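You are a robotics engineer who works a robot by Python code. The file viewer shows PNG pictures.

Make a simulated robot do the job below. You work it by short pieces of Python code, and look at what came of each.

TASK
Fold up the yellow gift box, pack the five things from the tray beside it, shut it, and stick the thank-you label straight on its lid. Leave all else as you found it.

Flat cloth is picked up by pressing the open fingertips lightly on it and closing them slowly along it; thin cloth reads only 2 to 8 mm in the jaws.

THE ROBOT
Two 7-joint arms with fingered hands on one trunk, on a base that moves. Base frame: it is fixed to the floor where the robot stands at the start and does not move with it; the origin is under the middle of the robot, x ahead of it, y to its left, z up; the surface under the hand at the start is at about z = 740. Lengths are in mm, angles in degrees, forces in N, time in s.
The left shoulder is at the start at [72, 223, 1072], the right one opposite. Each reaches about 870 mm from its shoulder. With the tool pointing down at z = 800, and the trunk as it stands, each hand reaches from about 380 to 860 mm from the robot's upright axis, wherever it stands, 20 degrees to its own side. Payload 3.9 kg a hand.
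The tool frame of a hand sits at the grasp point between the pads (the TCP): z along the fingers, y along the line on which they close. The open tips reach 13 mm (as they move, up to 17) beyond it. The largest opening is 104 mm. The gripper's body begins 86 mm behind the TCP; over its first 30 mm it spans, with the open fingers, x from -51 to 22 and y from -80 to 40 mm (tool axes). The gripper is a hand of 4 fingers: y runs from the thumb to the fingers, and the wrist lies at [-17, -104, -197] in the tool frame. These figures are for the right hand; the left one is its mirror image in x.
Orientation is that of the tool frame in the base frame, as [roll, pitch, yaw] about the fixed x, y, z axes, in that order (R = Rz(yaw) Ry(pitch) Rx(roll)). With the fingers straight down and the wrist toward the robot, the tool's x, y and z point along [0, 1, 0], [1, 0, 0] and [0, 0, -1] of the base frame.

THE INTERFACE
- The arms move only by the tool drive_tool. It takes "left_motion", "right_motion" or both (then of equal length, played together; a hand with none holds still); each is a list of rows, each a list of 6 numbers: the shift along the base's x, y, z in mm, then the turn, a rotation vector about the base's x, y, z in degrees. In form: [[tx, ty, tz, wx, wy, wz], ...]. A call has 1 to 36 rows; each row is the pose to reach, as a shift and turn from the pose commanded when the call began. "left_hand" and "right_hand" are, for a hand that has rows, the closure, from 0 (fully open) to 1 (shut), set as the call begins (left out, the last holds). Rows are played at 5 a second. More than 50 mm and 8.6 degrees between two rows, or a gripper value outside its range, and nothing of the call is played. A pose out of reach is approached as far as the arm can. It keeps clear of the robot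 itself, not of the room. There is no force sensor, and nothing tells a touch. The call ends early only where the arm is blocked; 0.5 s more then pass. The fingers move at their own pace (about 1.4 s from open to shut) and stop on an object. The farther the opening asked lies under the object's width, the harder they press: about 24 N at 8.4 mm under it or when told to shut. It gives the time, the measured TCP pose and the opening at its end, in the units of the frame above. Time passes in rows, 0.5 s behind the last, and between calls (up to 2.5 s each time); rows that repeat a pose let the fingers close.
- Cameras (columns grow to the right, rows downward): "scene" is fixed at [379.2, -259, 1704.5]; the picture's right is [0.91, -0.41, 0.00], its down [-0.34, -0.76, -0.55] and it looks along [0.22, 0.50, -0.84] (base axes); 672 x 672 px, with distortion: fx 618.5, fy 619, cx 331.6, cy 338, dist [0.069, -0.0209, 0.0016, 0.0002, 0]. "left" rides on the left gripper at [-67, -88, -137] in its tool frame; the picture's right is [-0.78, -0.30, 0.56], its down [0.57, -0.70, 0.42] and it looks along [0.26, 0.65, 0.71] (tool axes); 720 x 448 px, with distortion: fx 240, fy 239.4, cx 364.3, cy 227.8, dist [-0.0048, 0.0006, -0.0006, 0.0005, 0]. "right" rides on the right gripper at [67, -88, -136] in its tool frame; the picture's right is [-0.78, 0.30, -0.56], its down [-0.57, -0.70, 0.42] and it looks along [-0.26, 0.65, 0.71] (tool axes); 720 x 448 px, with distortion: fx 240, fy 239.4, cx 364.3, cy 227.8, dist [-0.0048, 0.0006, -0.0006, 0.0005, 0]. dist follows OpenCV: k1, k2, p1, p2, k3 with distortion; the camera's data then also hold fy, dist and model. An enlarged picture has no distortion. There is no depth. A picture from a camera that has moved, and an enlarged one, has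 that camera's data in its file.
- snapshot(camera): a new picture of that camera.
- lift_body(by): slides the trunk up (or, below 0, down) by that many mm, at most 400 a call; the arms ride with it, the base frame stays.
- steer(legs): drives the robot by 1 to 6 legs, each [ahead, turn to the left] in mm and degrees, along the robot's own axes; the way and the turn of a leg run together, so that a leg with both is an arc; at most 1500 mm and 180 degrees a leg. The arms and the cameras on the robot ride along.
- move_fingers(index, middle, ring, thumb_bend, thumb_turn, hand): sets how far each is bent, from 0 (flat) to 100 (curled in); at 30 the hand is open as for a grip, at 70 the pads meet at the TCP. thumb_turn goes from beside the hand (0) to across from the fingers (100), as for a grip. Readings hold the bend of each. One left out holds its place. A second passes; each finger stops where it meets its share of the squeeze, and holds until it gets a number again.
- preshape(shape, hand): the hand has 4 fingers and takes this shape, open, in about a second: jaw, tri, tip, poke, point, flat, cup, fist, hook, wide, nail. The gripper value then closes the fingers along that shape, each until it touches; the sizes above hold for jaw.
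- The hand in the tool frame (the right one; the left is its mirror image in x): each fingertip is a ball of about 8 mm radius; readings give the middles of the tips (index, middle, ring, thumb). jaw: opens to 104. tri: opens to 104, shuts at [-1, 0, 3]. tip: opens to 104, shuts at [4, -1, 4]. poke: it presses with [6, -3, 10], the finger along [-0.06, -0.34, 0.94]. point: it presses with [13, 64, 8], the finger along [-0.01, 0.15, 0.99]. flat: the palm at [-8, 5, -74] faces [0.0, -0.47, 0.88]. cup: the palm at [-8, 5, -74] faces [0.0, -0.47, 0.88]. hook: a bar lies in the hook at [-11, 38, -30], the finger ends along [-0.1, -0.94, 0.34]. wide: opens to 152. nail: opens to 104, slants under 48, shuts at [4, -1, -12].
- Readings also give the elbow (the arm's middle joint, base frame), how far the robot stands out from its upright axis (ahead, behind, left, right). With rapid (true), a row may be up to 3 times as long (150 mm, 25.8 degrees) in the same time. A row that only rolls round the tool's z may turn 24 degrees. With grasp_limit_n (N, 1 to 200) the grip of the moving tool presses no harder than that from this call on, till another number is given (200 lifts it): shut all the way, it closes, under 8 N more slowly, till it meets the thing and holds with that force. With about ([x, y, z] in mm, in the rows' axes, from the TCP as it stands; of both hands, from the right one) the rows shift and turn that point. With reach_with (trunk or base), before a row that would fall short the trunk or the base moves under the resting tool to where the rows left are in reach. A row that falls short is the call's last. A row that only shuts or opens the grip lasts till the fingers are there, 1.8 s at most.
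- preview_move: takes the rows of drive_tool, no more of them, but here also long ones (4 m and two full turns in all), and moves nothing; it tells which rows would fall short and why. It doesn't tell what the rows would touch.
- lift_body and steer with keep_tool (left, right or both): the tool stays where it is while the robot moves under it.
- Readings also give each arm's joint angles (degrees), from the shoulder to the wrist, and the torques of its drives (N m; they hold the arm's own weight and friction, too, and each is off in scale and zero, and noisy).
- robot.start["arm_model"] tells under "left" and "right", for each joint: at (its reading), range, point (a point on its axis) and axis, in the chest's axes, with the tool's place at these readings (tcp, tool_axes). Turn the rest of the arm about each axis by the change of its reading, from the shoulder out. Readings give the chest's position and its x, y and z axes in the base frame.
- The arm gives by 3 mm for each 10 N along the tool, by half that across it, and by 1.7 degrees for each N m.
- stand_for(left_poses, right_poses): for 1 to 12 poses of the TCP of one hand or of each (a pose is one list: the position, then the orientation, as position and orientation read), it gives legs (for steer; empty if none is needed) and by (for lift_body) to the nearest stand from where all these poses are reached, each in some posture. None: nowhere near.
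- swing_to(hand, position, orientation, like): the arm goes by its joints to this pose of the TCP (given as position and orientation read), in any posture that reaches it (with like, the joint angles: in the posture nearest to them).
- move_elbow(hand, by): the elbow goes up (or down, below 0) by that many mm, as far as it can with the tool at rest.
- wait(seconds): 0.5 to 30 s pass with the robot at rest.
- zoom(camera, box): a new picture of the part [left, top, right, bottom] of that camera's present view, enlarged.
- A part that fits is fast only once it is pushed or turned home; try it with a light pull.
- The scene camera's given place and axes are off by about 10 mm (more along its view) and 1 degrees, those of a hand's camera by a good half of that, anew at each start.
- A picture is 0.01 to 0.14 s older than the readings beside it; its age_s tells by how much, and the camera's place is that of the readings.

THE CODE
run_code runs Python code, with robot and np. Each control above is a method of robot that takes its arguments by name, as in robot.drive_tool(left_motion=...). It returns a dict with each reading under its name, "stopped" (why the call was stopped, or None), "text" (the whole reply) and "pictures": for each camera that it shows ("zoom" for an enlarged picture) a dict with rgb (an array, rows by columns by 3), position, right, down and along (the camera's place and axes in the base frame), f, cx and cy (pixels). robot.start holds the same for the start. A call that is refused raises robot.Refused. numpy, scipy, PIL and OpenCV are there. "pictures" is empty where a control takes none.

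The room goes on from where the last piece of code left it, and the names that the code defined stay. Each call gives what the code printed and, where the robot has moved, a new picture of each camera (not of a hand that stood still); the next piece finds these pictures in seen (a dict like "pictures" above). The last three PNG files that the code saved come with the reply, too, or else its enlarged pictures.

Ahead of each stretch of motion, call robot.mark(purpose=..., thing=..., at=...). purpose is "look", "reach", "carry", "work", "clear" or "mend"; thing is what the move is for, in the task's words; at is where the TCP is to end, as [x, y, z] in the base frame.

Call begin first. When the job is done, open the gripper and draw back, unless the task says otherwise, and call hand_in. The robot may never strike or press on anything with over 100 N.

Request:
begin()

```text
The code runs in /workdir/runs/start0.
time_s: 0.0
left_position: [464.8, 389.5, 987.5]
left_orientation: [179.9, 0.0, 90.1]
left_width: 104.1
left_shape: jaw
left_bend: [30.0, 30.0, 30.0, 30.0, 98.0]
left_fingertips: [[-11.5, 59.0, 2.4], [11.1, 60.6, 4.0], [34.7, 60.2, 0.5], [0.1, -59.9, 0.3]]
left_joint angles: [4.5, 59.8, 26.3, 132.8, 64.1, -100.0, 26.5]
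left_joint torques: [7.39, 9.94, 6.93, 1.69, -0.84, 0.54, 0.06]
left_elbow: [113.0, 477.9, 941.6]
right_position: [572.5, -24.6, 1004.9]
right_orientation: [-180.0, 0.1, 90.1]
right_width: 103.7
right_shape: jaw
right_bend: [30.0, 30.0, 30.0, 30.0, 98.0]
right_fingertips: [[12.1, 58.9, 2.9], [-11.7, 60.6, 4.4], [-35.0, 59.0, 0.6], [0.1, -59.7, 0.8]]
right_joint angles: [79.6, 47.3, -46.9, 96.4, -120.6, 94.5, -123.0]
right_joint torques: [18.05, 5.48, 9.55, 0.19, 0.05, -0.61, 0.07]
right_elbow: [352.4, -347.9, 1100.5]
trunk travel left (down, up): [-525.0, 415.0]
robot x, y, heading: [-2.7, -1.7, 0.1]
stands out: [650.0, 235.0, 557.0, 422.0]
chest position: [-0.2, 0.5, 1071.9]
chest axes: [[1.0, 0.0, -0.0002], [0.0, 1.0, -0.0001], [0.0002, 0.0001, 1.0]]
at 0 s; pictures: scene, right, left
```

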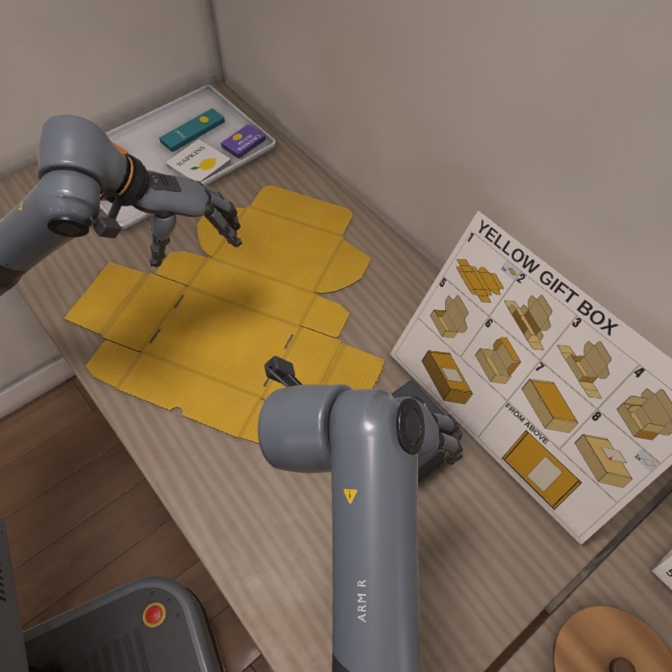

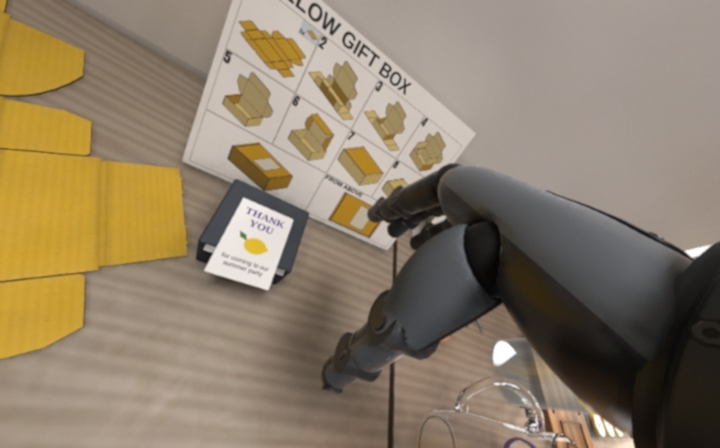

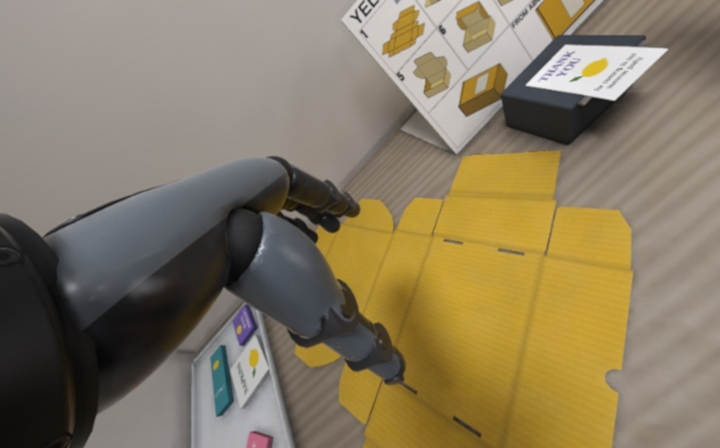

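```python
import numpy as np, cv2
from PIL import Image
print(robot.start.keys())
print(robot.start['arm_model'])
for k,v in robot.start['pictures'].items():
    print(k,{a:b for a,b in v.items() if a!='rgb'})
r=robot.zoom(camera='scene',box=[385,200,672,550])
print(r['text'])
```

```text
dict_keys(['stopped', 'text', 'time_s', 'left_position', 'left_orientation', 'left_width', 'left_shape', 'left_bend', 'left_fingertips', 'left_joint angles', 'left_joint torques', 'left_elbow', 'right_position', 'right_orientation', 'right_width', 'right_shape', 'right_bend', 'right_fingertips', 'right_joint angles', 'right_joint torques', 'right_elbow', 'trunk travel left (down, up)', 'robot x, y, heading', 'stands out', 'chest position', 'chest axes', 'pictures', 'arm_model'])
{'left': {'at': [4.49, 59.82, 26.27, 132.83, 64.1, -100.04, 26.49], 'range': [[-66.0, 170.0], [-23.0, 147.0], [-147.0, 147.0], [2.0, 144.0], [-164.0, 164.0], [-115.0, 115.0], [-172.0, 172.0]], 'point': [[69.8, 153.4, 0.1], [71.4, 222.9, 0.2], [76.4, 297.9, -43.2], [114.1, 478.7, -131.2], [198.3, 453.8, -60.0], [359.1, 407.1, 111.7], [392.2, 407.0, 67.7]], 'axis': [[0.0, -0.9553, -0.2956], [0.9969, -0.0232, 0.075], [-0.0577, -0.8638, 0.5004], [0.4889, -0.4615, -0.7402], [-0.5991, 0.4392, -0.6695], [-0.3569, -0.895, -0.2678], [-0.6014, 0.0007, 0.7989]], 'slides': [False, False, False, False, False, False, False], 'tcp': [463.4, 390.1, -84.9], 'tool_axes': [[0.0006, 1.0, -0.0005], [1.0, -0.0006, -0.0005], [-0.0005, -0.0005, -1.0]]}, 'right': {'at': [79.56, 47.31, -46.92, 96.43, -120.56, 94.49, -122.98], 'range': [[-66.0, 170.0], [-23.0, 147.0], [-147.0, 147.0], [2.0, 144.0], [-164.0, 164.0], [-115.0, 115.0], [-172.0, 172.0]], 'point': [[69.8, -153.7, 0.1], [90.0, -218.2, 16.1], [163.8, -263.8, 16.0], [350.4, -346.9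, 27.4], [419.3, -268.6, 71.1], [467.5, -41.3, 130.3], [500.6, -41.3, 86.4]], 'axis': [[0.0, -0.9554, 0.2954], [-0.1811, -0.2905, -0.9396], [0.8507, -0.5257, -0.0014], [-0.2048, -0.3339, 0.9201], [0.3859, 0.8363, 0.3894], [-0.6704, 0.5442, -0.5044], [0.6016, 0.0006, -0.7988]], 'slides': [False, False, False, False, False, False, False], 'tcp': [571.9, -24.4, -66.3], 'tool_axes': [[-0.0005, 1.0, 0.0004], [1.0, 0.0005, -0.0003], [-0.0003, 0.0004, -1.0]]}}
scene {'position': array([ 379.2, -259. , 1704.5]), 'right': array([ 0.9136, -0.4066,  0.    ]), 'down': array([-0.3399, -0.7637, -0.5489]), 'along': array([ 0.2232,  0.5015, -0.8359]), 'f': 618.5, 'cx': 331.6, 'cy': 338.0, 'fy': 619.0, 'dist': array([ 0.069 , -0.0209,  0.0016,  0.0002,  0.    ]), 'model': 'radial', 'age_s': 0.028}
right {'position': array([ 484.5,   43.1, 1142.9]), 'right': array([ 0.2979, -0.7761,  0.5559]), 'down': array([-0.7013, -0.573 , -0.4242]), 'along': array([ 0.6477, -0.2635, -0.7149]), 'f': 240.0, 'cx': 364.3, 'cy': 227.8, 'fy': 239.4, 'dist': array([-0.0048,  0.0006, -0.0006,  0.0005,  0.    ]), 'model': 'radial', 'age_s': 0.036}
left {'position': array([ 377.1,  323.1, 1124.9]), 'right': array([-0.2968, -0.776 , -0.5565]), 'down': array([-0.7012,  0.5728, -0.4245]), 'along': array([ 0.6482,  0.2642, -0.7142]), 'f': 240.0, 'cx': 364.3, 'cy': 227.8, 'fy': 239.4, 'dist': array([-0.0048,  0.0006, -0.0006,  0.0005,  0.    ]), 'model': 'radial', 'age_s': 0.037}
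1.94 times; it has an f, cx and cy of its own
at 0 s; pictures: 002_zoom.png
```

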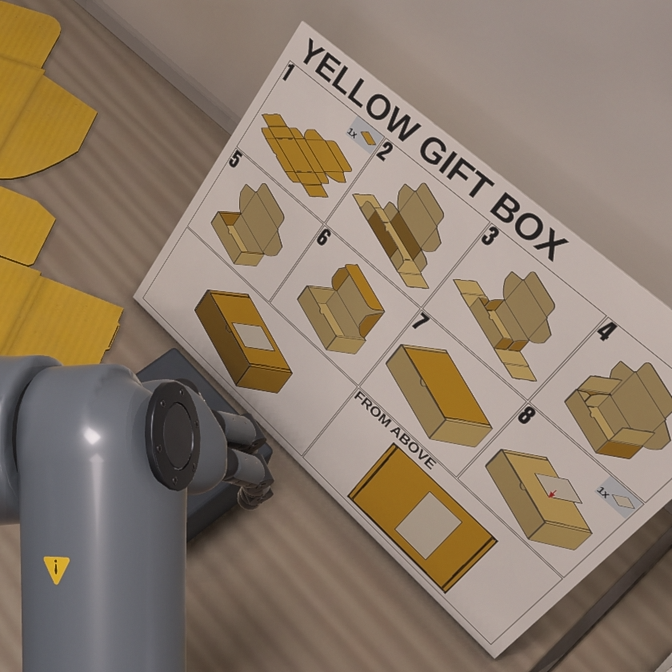

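```python
def Z(cam,box,name):
    r=robot.zoom(camera=cam,box=box)
    p=r['pictures']['zoom']
    Image.fromarray(p['rgb']).save(name)
    return p
ims=[]
for b in ([440,235,552,347],[495,270,607,382],[550,305,662,417],[560,345,672,457]):
    r=robot.zoom(camera='scene',box=b); ims.append(r['pictures']['zoom']['rgb'])
print([i.shape for i in ims])
Image.fromarray(np.vstack([np.hstack(ims[:2]),np.hstack(ims[2:])])).save('a.png')
ims=[]
for b in ([410,275,522,387],[455,315,567,427],[500,355,612,467],[555,400,667,512]):
    r=robot.zoom(camera='scene',box=b); ims.append(r['pictures']['zoom']['rgb'])
Image.fromarray(np.vstack([np.hstack(ims[:2]),np.hstack(ims[2:])])).save('b.png')
ims=[]
for b in ([395,325,507,437],[485,405,597,517]):
    r=robot.zoom(camera='scene',box=b); ims.append(r['pictures']['zoom']['rgb'])
Image.fromarray(np.hstack(ims[:2])).save('c.png')
```

```text
[(672, 672, 3), (672, 672, 3), (672, 672, 3), (672, 672, 3)]
at 0 s; pictures: a.png, b.png, c.png
```

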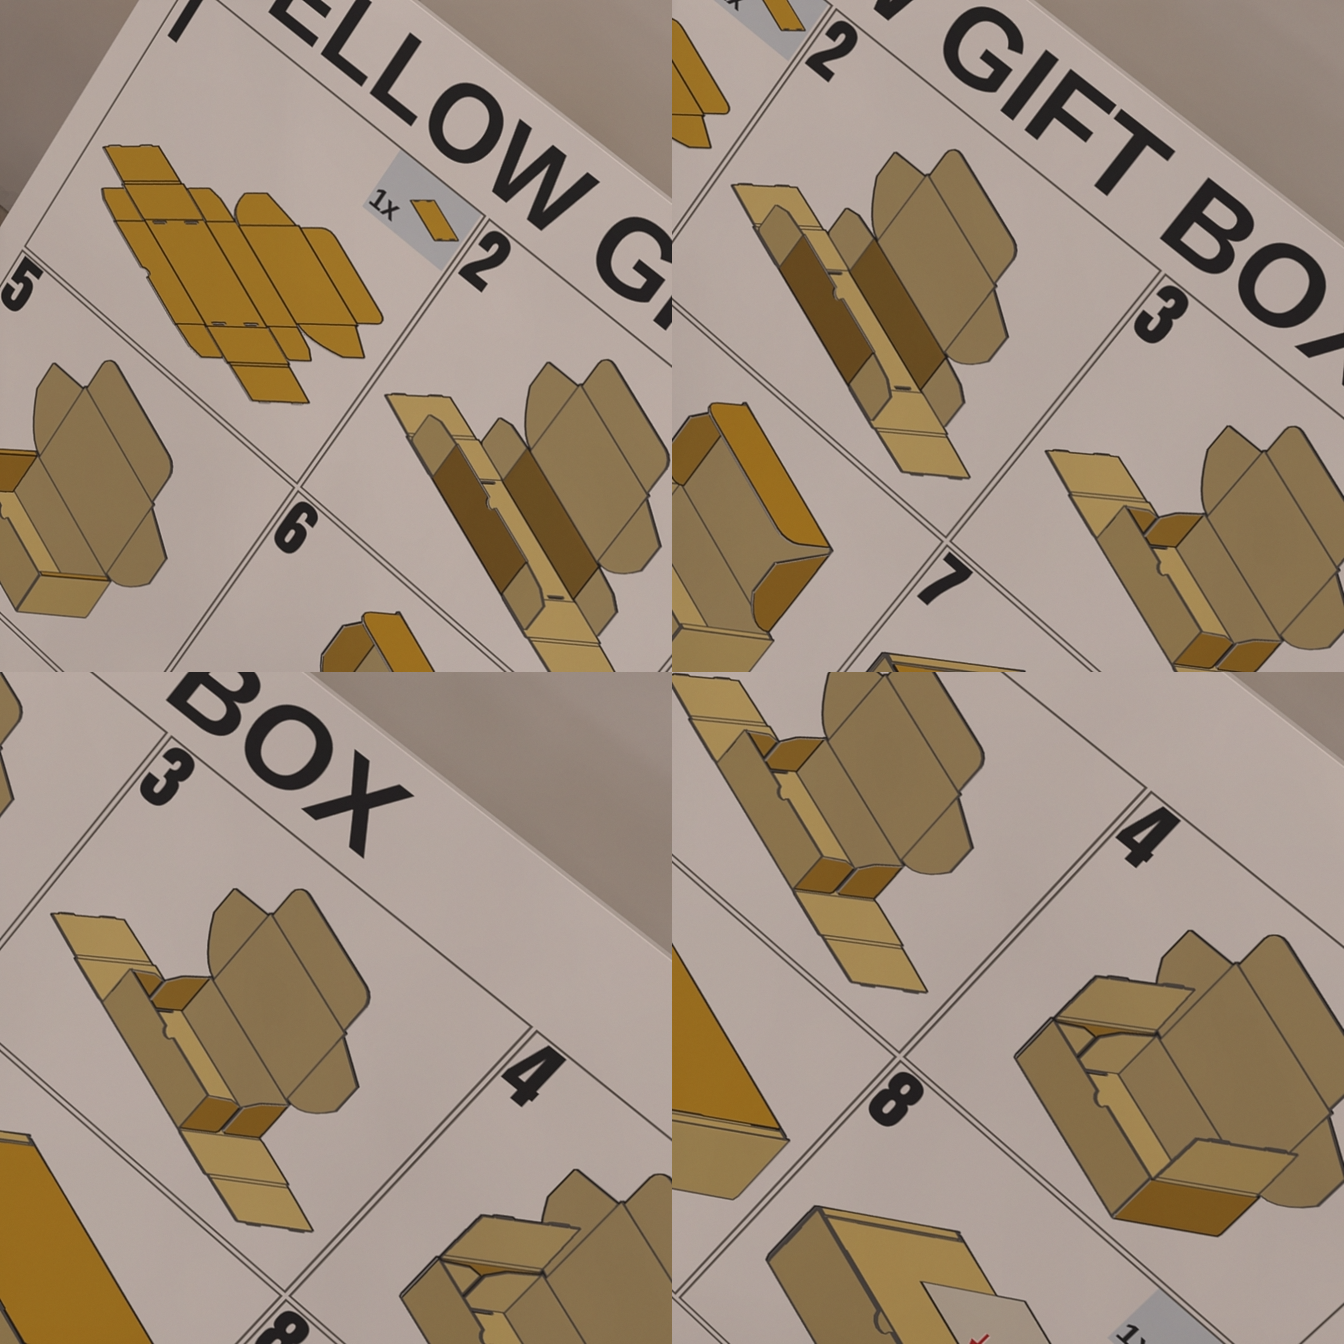

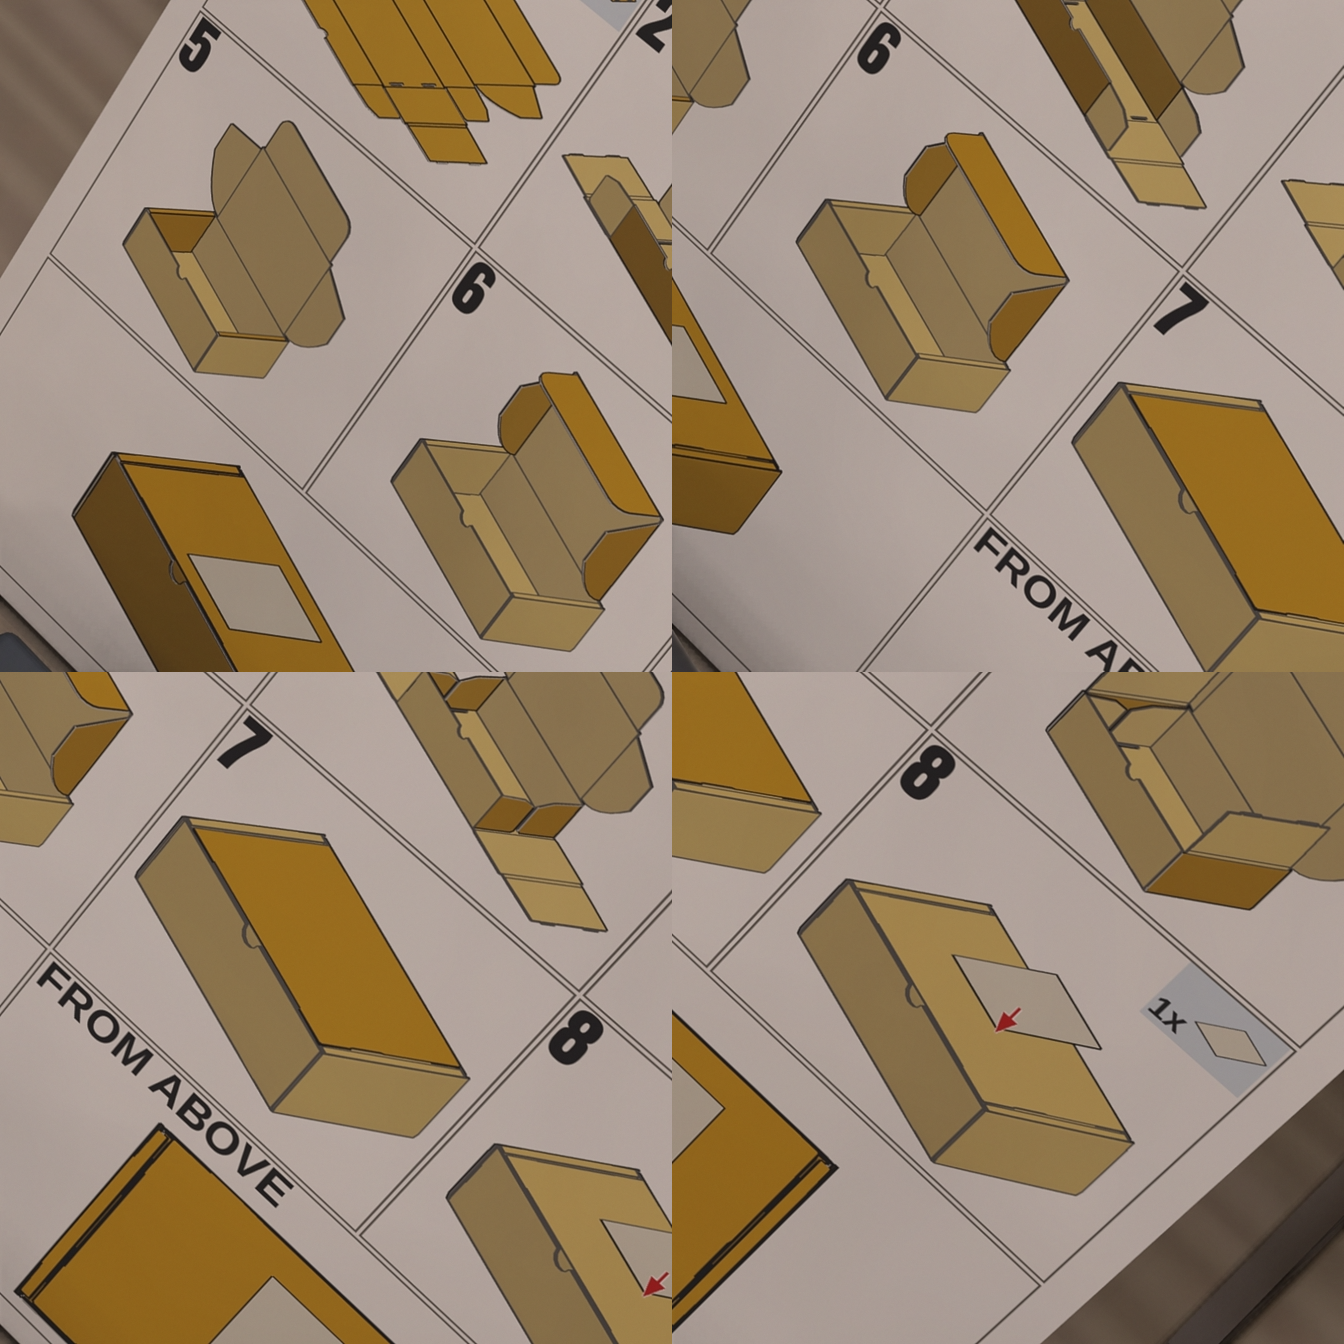

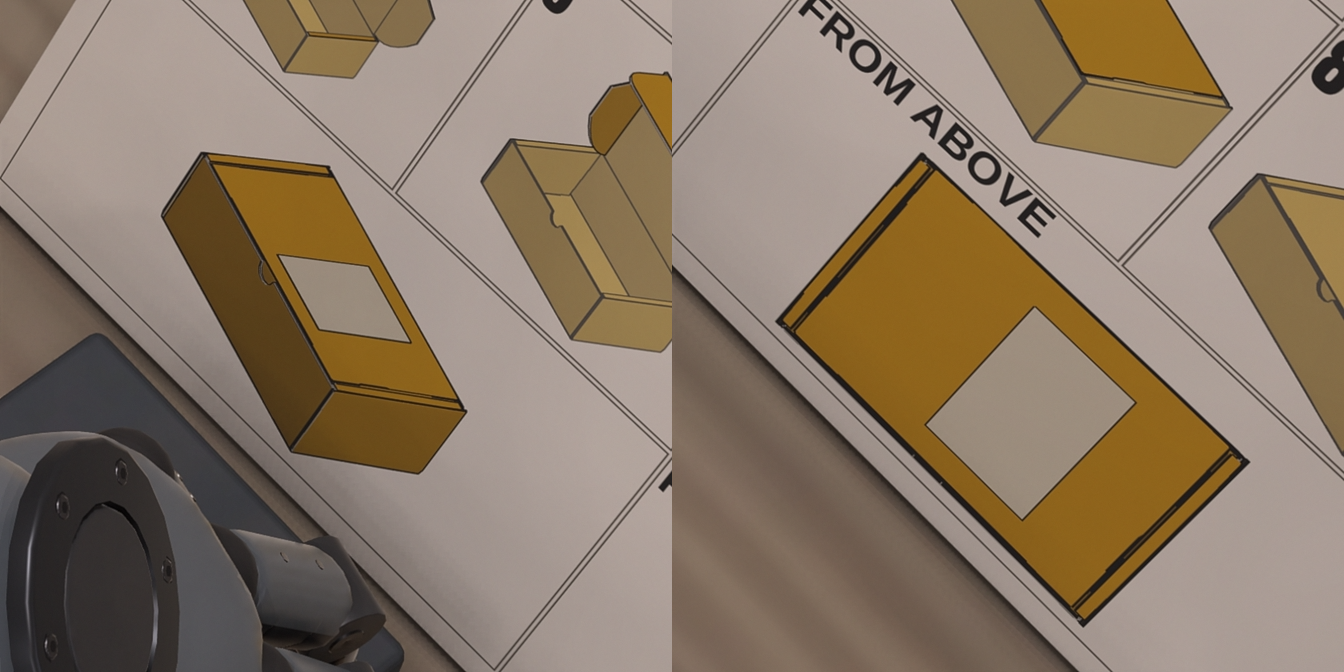

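```python
P0=robot.start['pictures']
zs={}
for n,b in (('z1',[55,170,395,510]),('z2',[90,70,290,270]),('z3',[230,170,400,340])):
    zs[n]=Z('scene',b,n+'.png')
    print({a:b for a,b in zs[n].items() if a!='rgb'})
```

```text
{'position': array([ 379.2, -259. , 1704.5]), 'right': array([ 0.9136, -0.4066,  0.    ]), 'down': array([-0.3399, -0.7637, -0.5489]), 'along': array([ 0.2232,  0.5015, -0.8359]), 'f': 1230.6, 'cx': 544.7, 'cy': 332.5, 'age_s': 0.028}
{'position': array([ 379.2, -259. , 1704.5]), 'right': array([ 0.9136, -0.4066,  0.    ]), 'down': array([-0.3399, -0.7637, -0.5489]), 'along': array([ 0.2232,  0.5015, -0.8359]), 'f': 2099.1, 'cx': 811.7, 'cy': 900.1, 'age_s': 0.028}
{'position': array([ 379.2, -259. , 1704.5]), 'right': array([ 0.9136, -0.4066,  0.    ]), 'down': array([-0.3399, -0.7637, -0.5489]), 'along': array([ 0.2232,  0.5015, -0.8359]), 'f': 2447.8, 'cx': 401.4, 'cy': 662.9, 'age_s': 0.028}
at 0 s; pictures: z1.png, z2.png, z3.png
```

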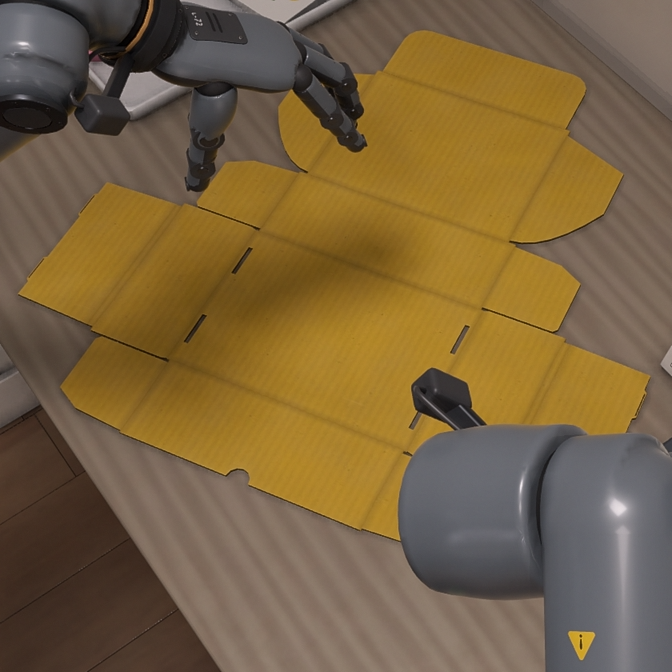

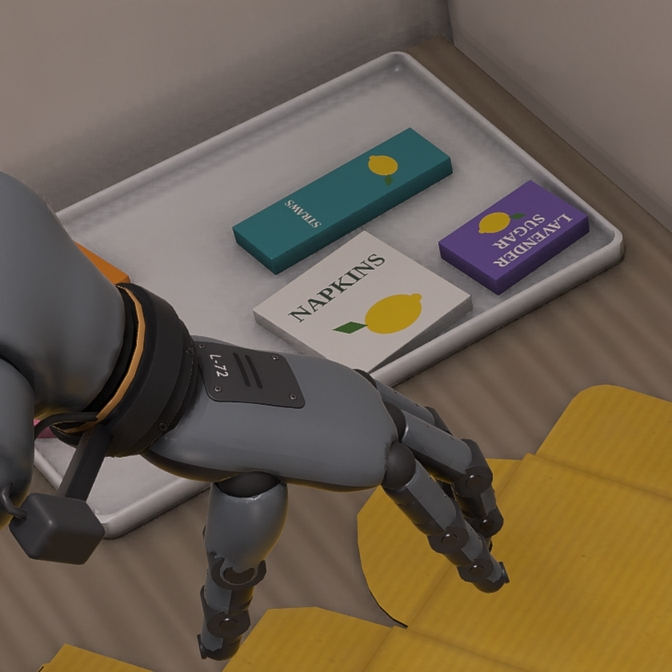

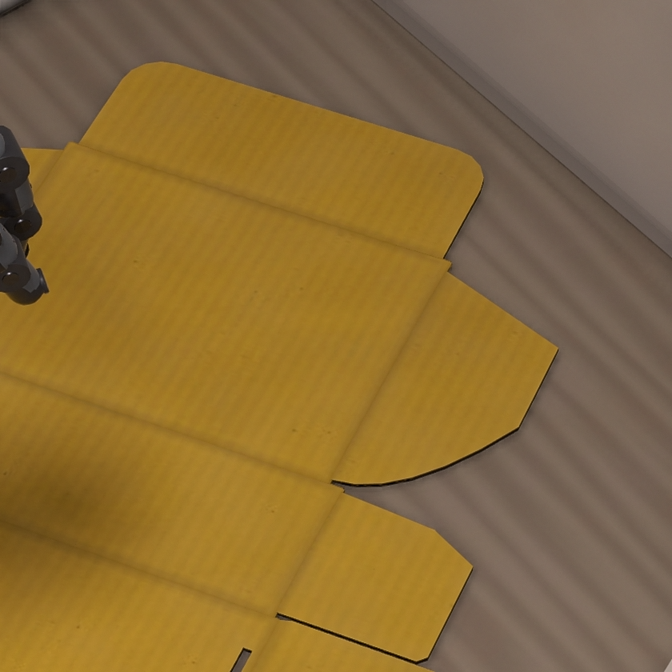

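```python
from scipy.spatial.transform import Rotation as Rot
from scipy.optimize import least_squares
def KD(p):
    K=np.array([[p['f'],0,p['cx']],[0,p.get('fy',p['f']),p['cy']],[0,0,1.]])
    D=np.array(p.get('dist',np.zeros(5)),float)
    return K,D
def camR(p):
    R=np.array([p['right'],p['down'],p['along']],float)
    u,s,vt=np.linalg.svd(R); return u@vt
def proj(p,X):
    X=np.atleast_2d(np.array(X,float)); K,D=KD(p)
    c=(X-p['position'])@camR(p).T
    z=np.where(c[:,2]>1,c[:,2],np.nan)
    x=c[:,0]/z;y=c[:,1]/z;r2=x*x+y*y
    rad=1+D[0]*r2+D[1]*r2*r2+D[4]*r2**3
    xd=x*rad+2*D[2]*x*y+D[3]*(r2+2*x*x); yd=y*rad+D[2]*(r2+2*y*y)+2*D[3]*x*y
    return np.c_[K[0,0]*xd+K[0,2],K[1,1]*yd+K[1,2]]
def ray(p,uv):
    uv=np.atleast_2d(np.array(uv,float)); K,D=KD(p)
    n=cv2.undistortPoints(uv.reshape(-1,1,2),K,D).reshape(-1,2)
    d=np.c_[n,np.ones(len(n))]@camR(p)
    return d/np.linalg.norm(d,axis=1)[:,None]
def onz(p,uv,z):
    d=ray(p,uv); t=(z-p['position'][2])/d[:,2]
    return p['position']+d*t[:,None]
def tri(obs):
    A=np.zeros((3,3));b=np.zeros(3)
    for p,uv in obs:
        d=ray(p,uv)[0];M=np.eye(3)-np.outer(d,d);A+=M;b+=M@p['position']
    X=np.linalg.solve(A,b)
    return X,[float(np.linalg.norm(np.cross(X-p['position'],ray(p,uv)[0]))) for p,uv in obs]
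def top(p,z,xr,yr,s=1.5,grid=50):
    # up = +x, left = +y
    H=int((xr[1]-xr[0])*s);W=int((yr[1]-yr[0])*s)
    xx=xr[1]-np.arange(H)/s;yy=yr[1]-np.arange(W)/s
    Y,X=np.meshgrid(yy,xx)
    uv=proj(p,np.c_[X.ravel(),Y.ravel(),np.full(X.size,z)]).astype(np.float32)
    uv=np.nan_to_num(uv,nan=-100)
    im=cv2.remap(p['rgb'],uv[:,0].reshape(H,W),uv[:,1].reshape(H,W),cv2.INTER_CUBIC).copy()
    if grid:
        ov=im.copy()
        for x in np.arange(np.ceil(xr[0]/grid)*grid,xr[1],grid):
            r=int(round((xr[1]-x)*s));cv2.line(ov,(0,r),(W,r),(0,255,255),1)
        for y in np.arange(np.ceil(yr[0]/grid)*grid,yr[1],grid):
            c=int(round((yr[1]-y)*s));cv2.line(ov,(c,0),(c,H),(0,255,255),1)
        im=cv2.addWeighted(im,.75,ov,.25,0)
        for x in np.arange(np.ceil(xr[0]/grid)*grid,xr[1],grid):
            r=int(round((xr[1]-x)*s));cv2.putText(im,str(int(x)),(2,r-2),0,.4,(255,255,255),1)
        for y in np.arange(np.ceil(yr[0]/grid)*grid,yr[1],grid):
            c=int(round((yr[1]-y)*s));cv2.putText(im,str(int(y)),(c+2,12),0,.4,(255,255,255),1)
    return im
def sv(im,n): Image.fromarray(im).save(n)
np.set_printoptions(precision=1,suppress=True,linewidth=160)
sv(top(P0['scene'],740,(200,1000),(-300,900),1.0),'t1.png')
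sv(top(P0['left'],740,(200,1000),(-300,900),1.0),'t2.png')
sv(top(P0['right'],740,(200,1000),(-300,900),1.0),'t3.png')
```

```text
at 0 s; pictures: t1.png, t2.png, t3.png
```

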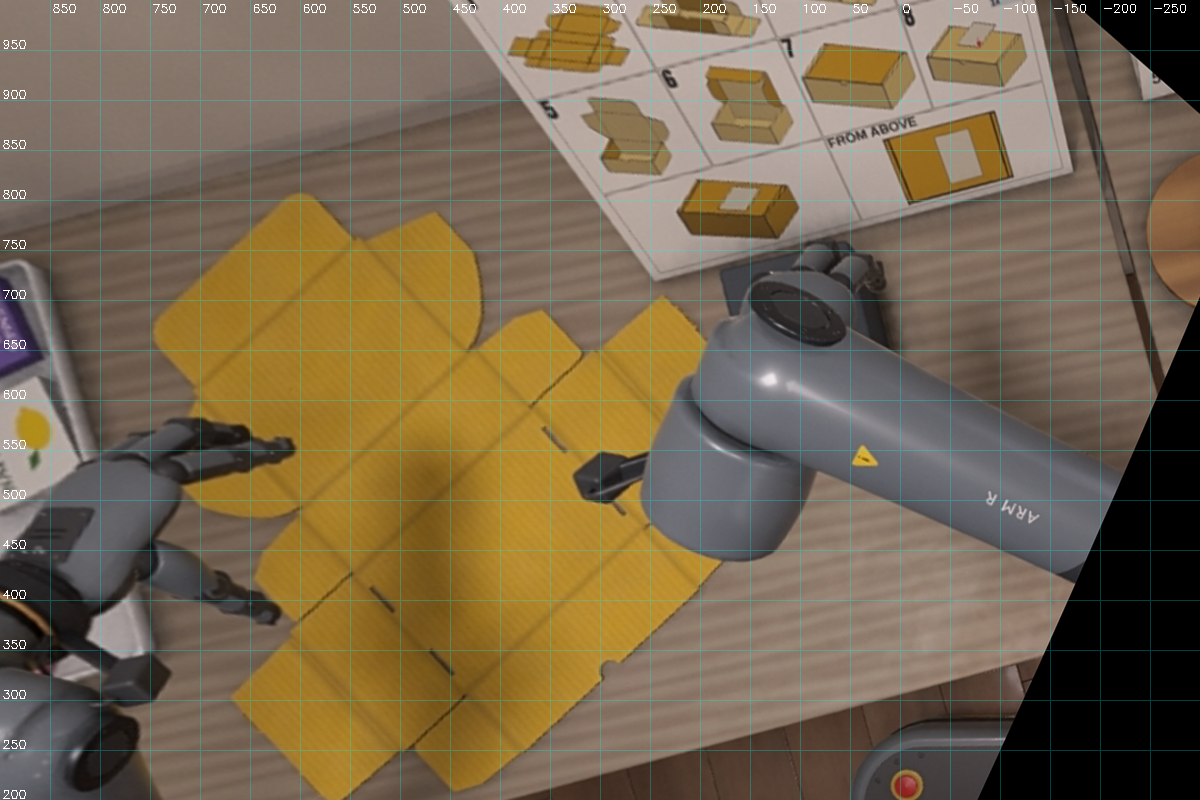

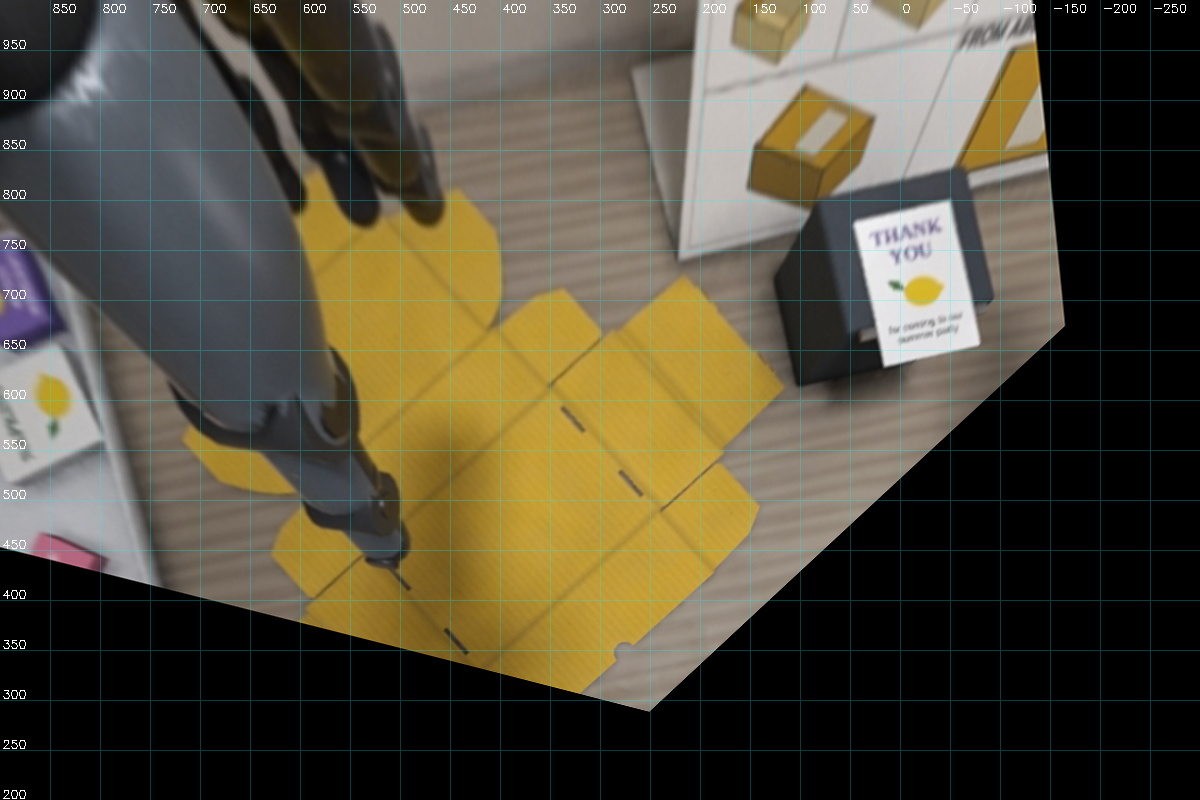

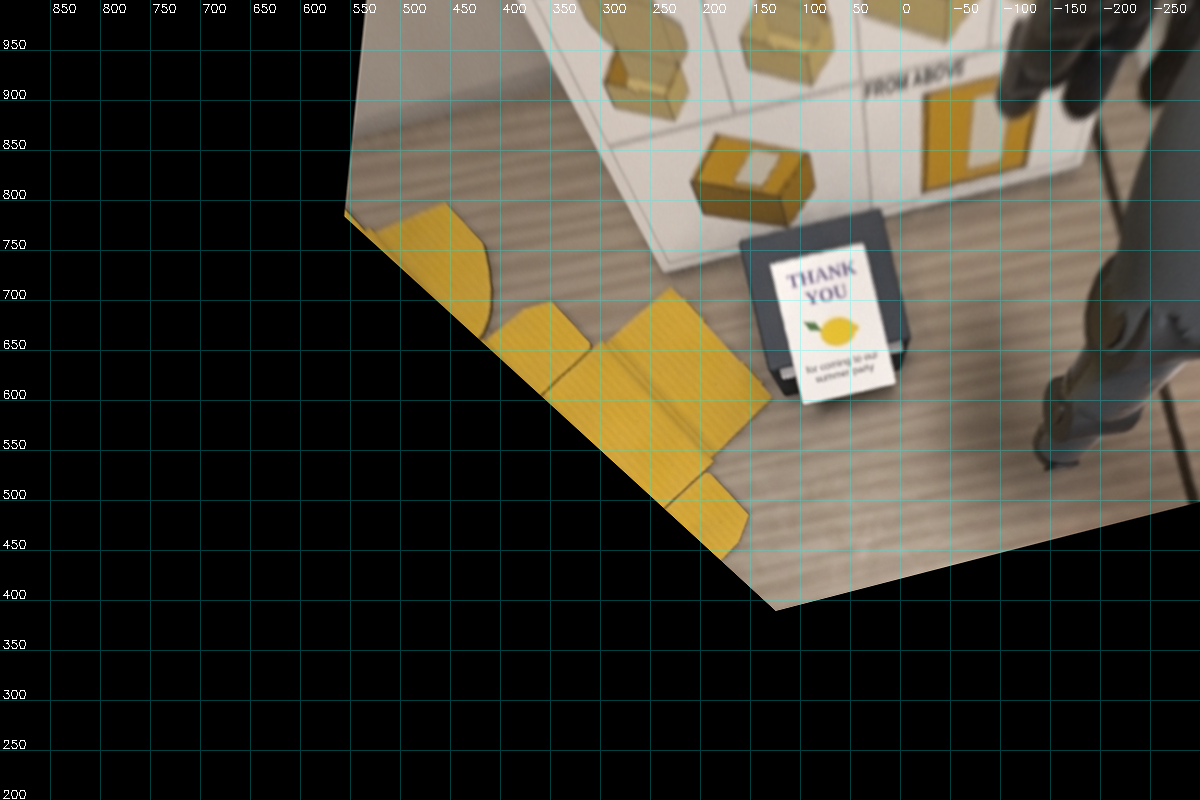

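```python
def zz(cam,box):
    return robot.zoom(camera=cam,box=list(map(float,box)))['pictures']['zoom']
zA=[zz('scene',b) for b in ([60,250,172,362],[75,320,187,432],[290,290,402,402],[140,170,252,282])]
sv(np.vstack([np.hstack([z['rgb'] for z in zA[:2]]),np.hstack([z['rgb'] for z in zA[2:]])]),'a.png')
zL=[zz('left',b) for b in ([420,130,660,280],[420,260,660,410],[280,150,520,300],[280,298,520,448])]
print(zL[0]['rgb'].shape)
sv(np.vstack([np.hstack([z['rgb'] for z in zL[:2]]),np.hstack([z['rgb'] for z in zL[2:]])]),'b.png')
zR=[zz('right',b) for b in ([0,0,240,150],[0,130,240,280],[0,250,240,400],[150,160,390,310])]
sv(np.vstack([np.hstack([z['rgb'] for z in zR[:2]]),np.hstack([z['rgb'] for z in zR[2:]])]),'c.png')
```

```text
(450, 720, 3)
at 0 s; pictures: a.png, b.png, c.png
```

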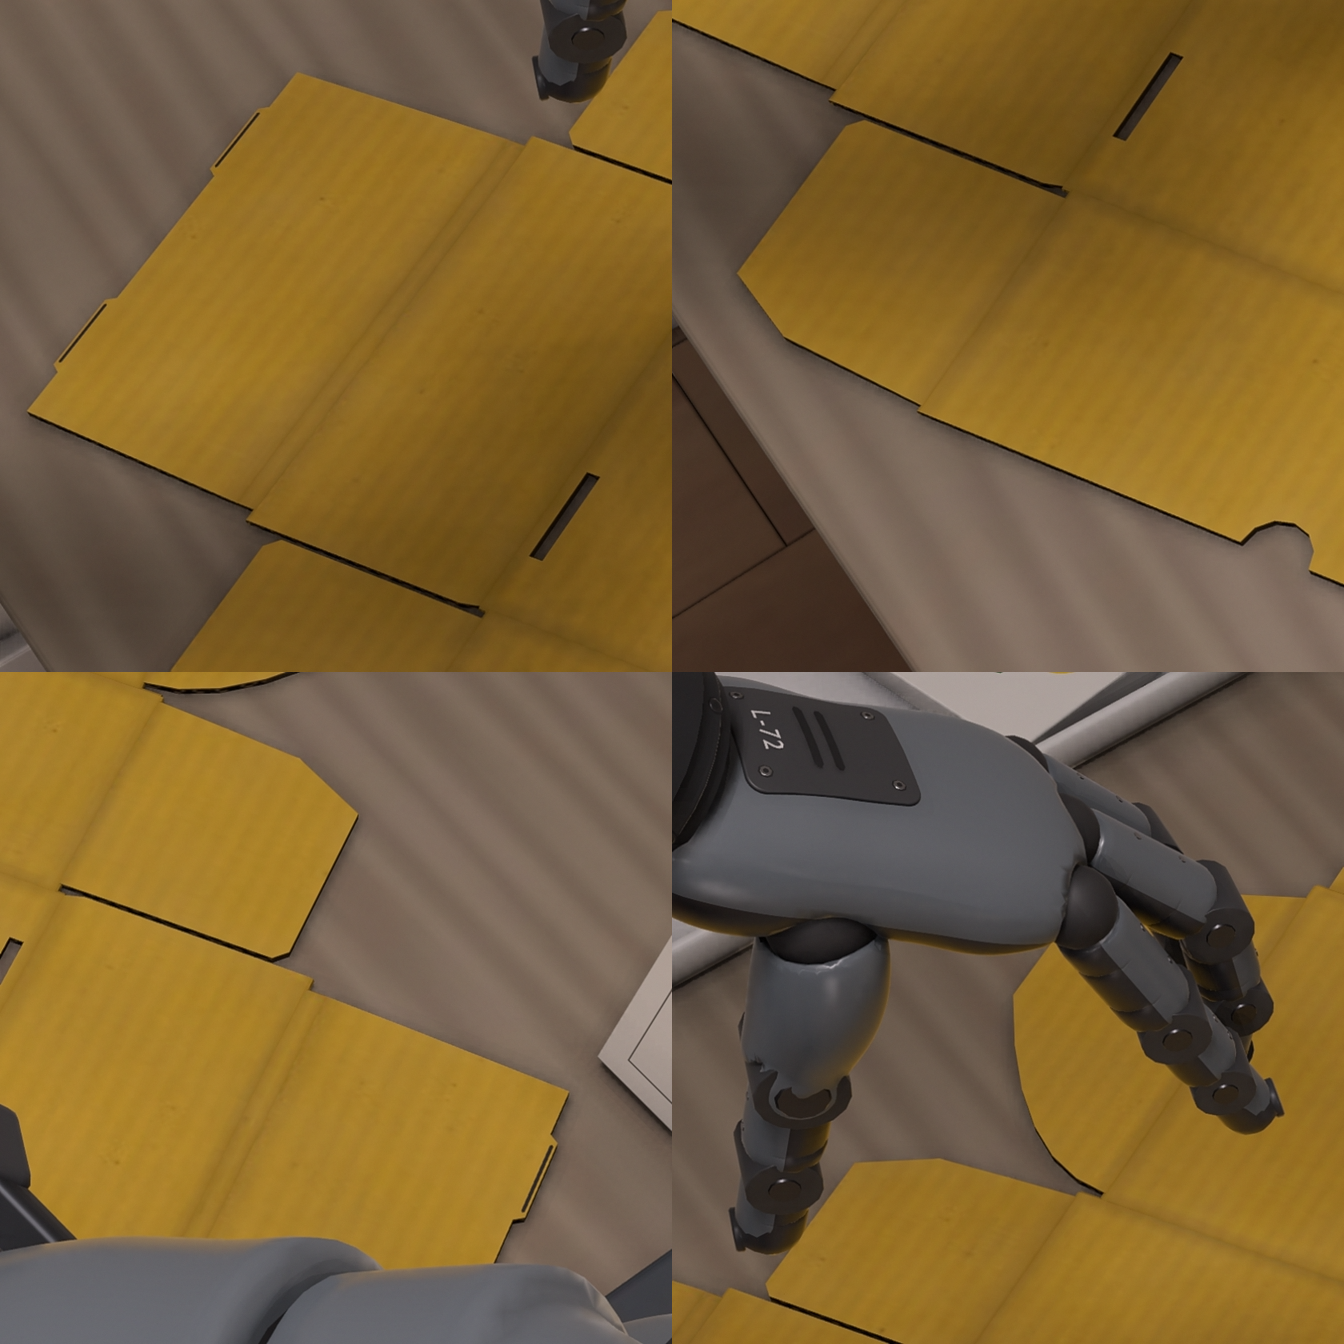

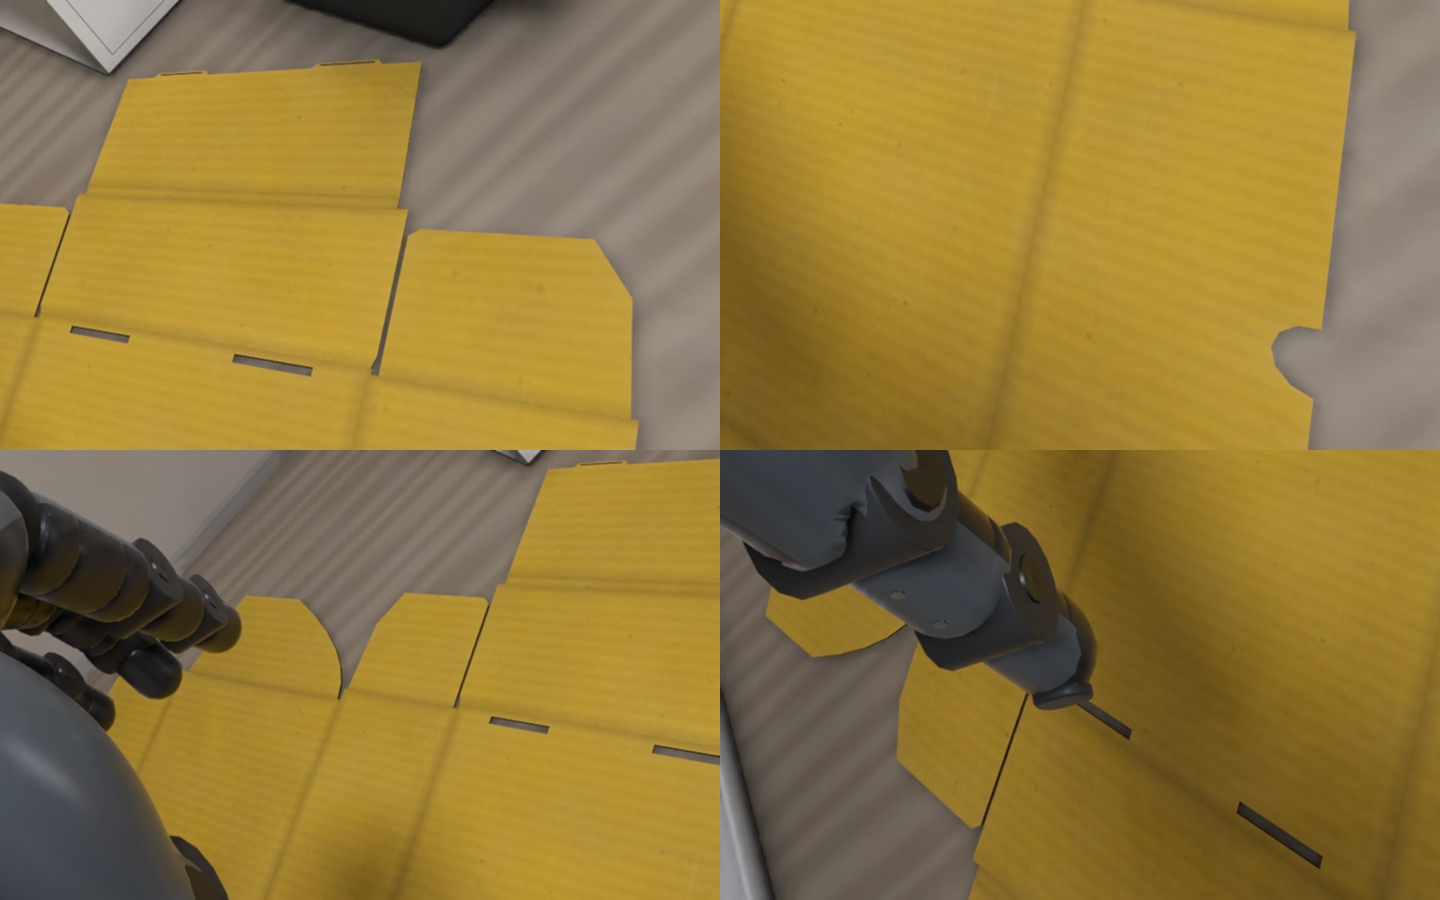

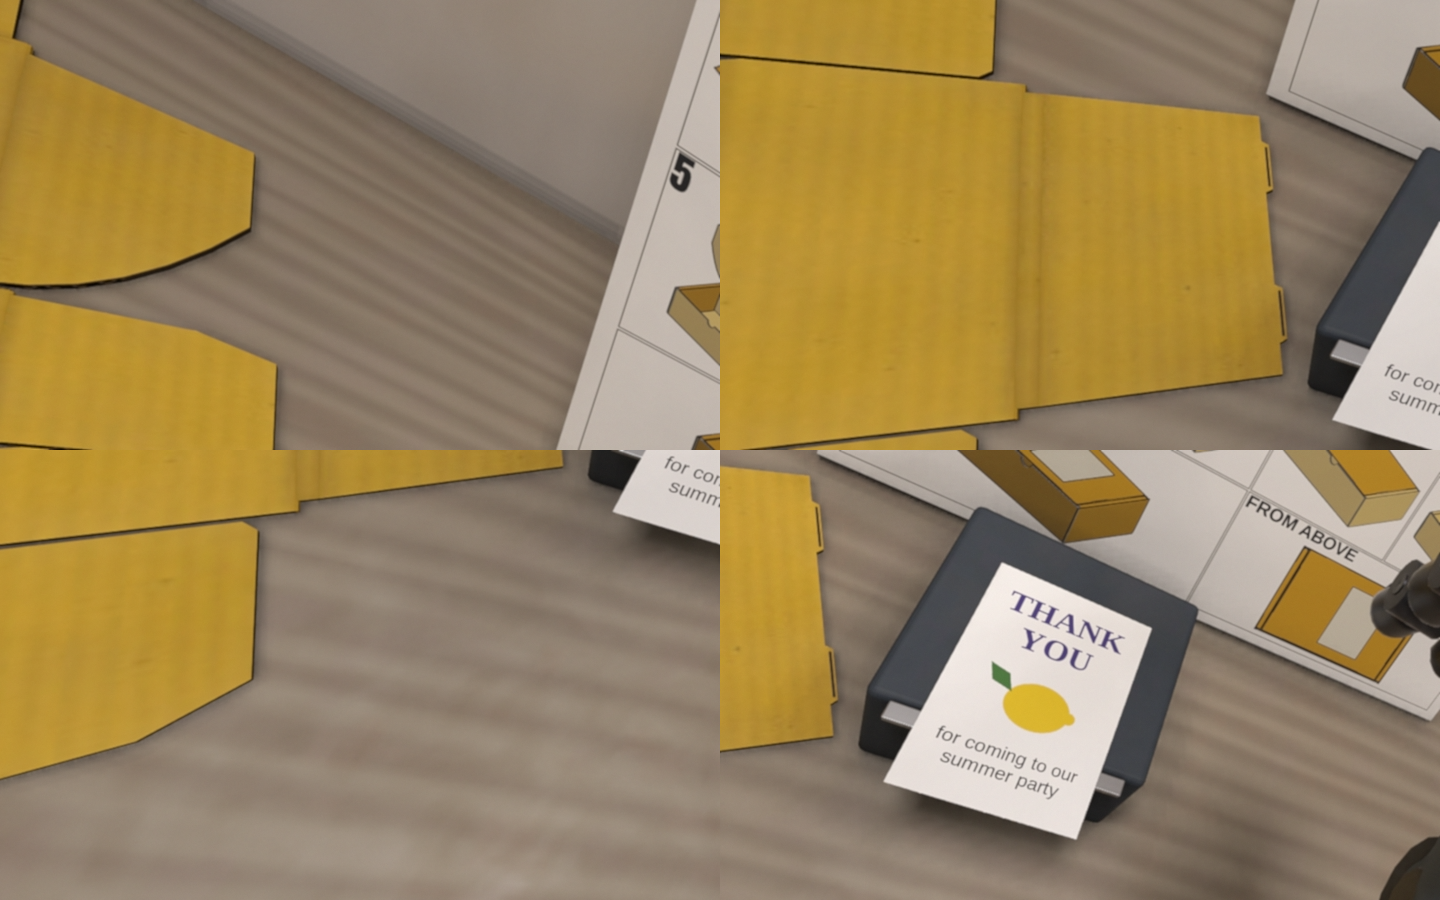

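```python
def pose(r,h):
    return np.array(r[h+'_position'],float),Rot.from_euler('xyz',r[h+'_orientation'],degrees=True).as_matrix()
def tips(r,h):
    p,R=pose(r,h); return p+np.array(r[h+'_fingertips'])@R.T
def plane_view(p,O,ax,ay,xr,yr,s=3,grid=20):
    # picture right = ax, picture up = ay
    W=int((xr[1]-xr[0])*s);H=int((yr[1]-yr[0])*s)
    A,B=np.meshgrid(xr[0]+np.arange(W)/s,yr[1]-np.arange(H)/s)
    X=np.array(O,float)+A.reshape(-1,1)*np.array(ax,float)+B.reshape(-1,1)*np.array(ay,float)
    uv=np.nan_to_num(proj(p,X).astype(np.float32),nan=-100)
    im=cv2.remap(p['rgb'],uv[:,0].reshape(H,W),uv[:,1].reshape(H,W),cv2.INTER_CUBIC).copy()
    if grid:
        ov=im.copy()
        xs=np.arange(np.ceil(xr[0]/grid)*grid,xr[1],grid);ys=np.arange(np.ceil(yr[0]/grid)*grid,yr[1],grid)
        for x in xs: c=int(round((x-xr[0])*s));cv2.line(ov,(c,0),(c,H),(0,255,255),1)
        for y in ys: r=int(round((yr[1]-y)*s));cv2.line(ov,(0,r),(W,r),(0,255,255),1)
        im=cv2.addWeighted(im,.78,ov,.22,0)
        for x in xs: cv2.putText(im,str(int(x)),(int((x-xr[0])*s)+2,12),0,.4,(255,255,255),1)
        for y in ys: cv2.putText(im,str(int(y)),(2,int((yr[1]-y)*s)-2),0,.4,(255,255,255),1)
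    return im
S0=robot.start
zh=zz('scene',[60,110,260,310])
im=zh['rgb'].copy()
for t in proj(zh,tips(S0,'left')): cv2.circle(im,tuple(int(round(a)) for a in t),3,(255,0,0),-1)
sv(im,'a.png')
print(proj(zA[3],tips(S0,'left')))
zt=[zz('left',[310,170,430,245]),zz('left',[340,330,460,405]),zz('right',[340,180,460,255]),zz('right',[280,330,400,405])]
ims=[]
for z,h in zip(zt,['left','left','right','right']):
    im=z['rgb'].copy(); im=(255*(im/255.)**.6).astype(np.uint8)
    T=tips(S0,h)
    for X,t in zip(T,proj(z,T)):
        rr=8*z['f']/np.dot(X-z['position'],z['along'])
        cv2.circle(im,tuple(int(round(a)) for a in t),int(rr),(255,0,0),1)
    ims.append(im)
sv(np.vstack([np.hstack(ims[:2]),np.hstack(ims[2:])]),'b.png')
zr=zz('scene',[385,390,497,502])
im=(255*(zr['rgb']/255.)**.6).astype(np.uint8)
for t in proj(zr,tips(S0,'right')): cv2.circle(im,tuple(int(round(a)) for a in t),3,(255,0,0),-1)
im2=(255*(zA[3]['rgb']/255.)**.6).astype(np.uint8)
for t in proj(zA[3],tips(S0,'left')): cv2.circle(im2,tuple(int(round(a)) for a in t),3,(255,0,0),-1)
sv(np.hstack([im2,im]),'c.png')
```

```text
[[652.3 456.3]
 [629.  398.4]
 [595.5 328.2]
 [186.1 566.1]]
at 0 s; pictures: a.png, b.png, c.png
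```

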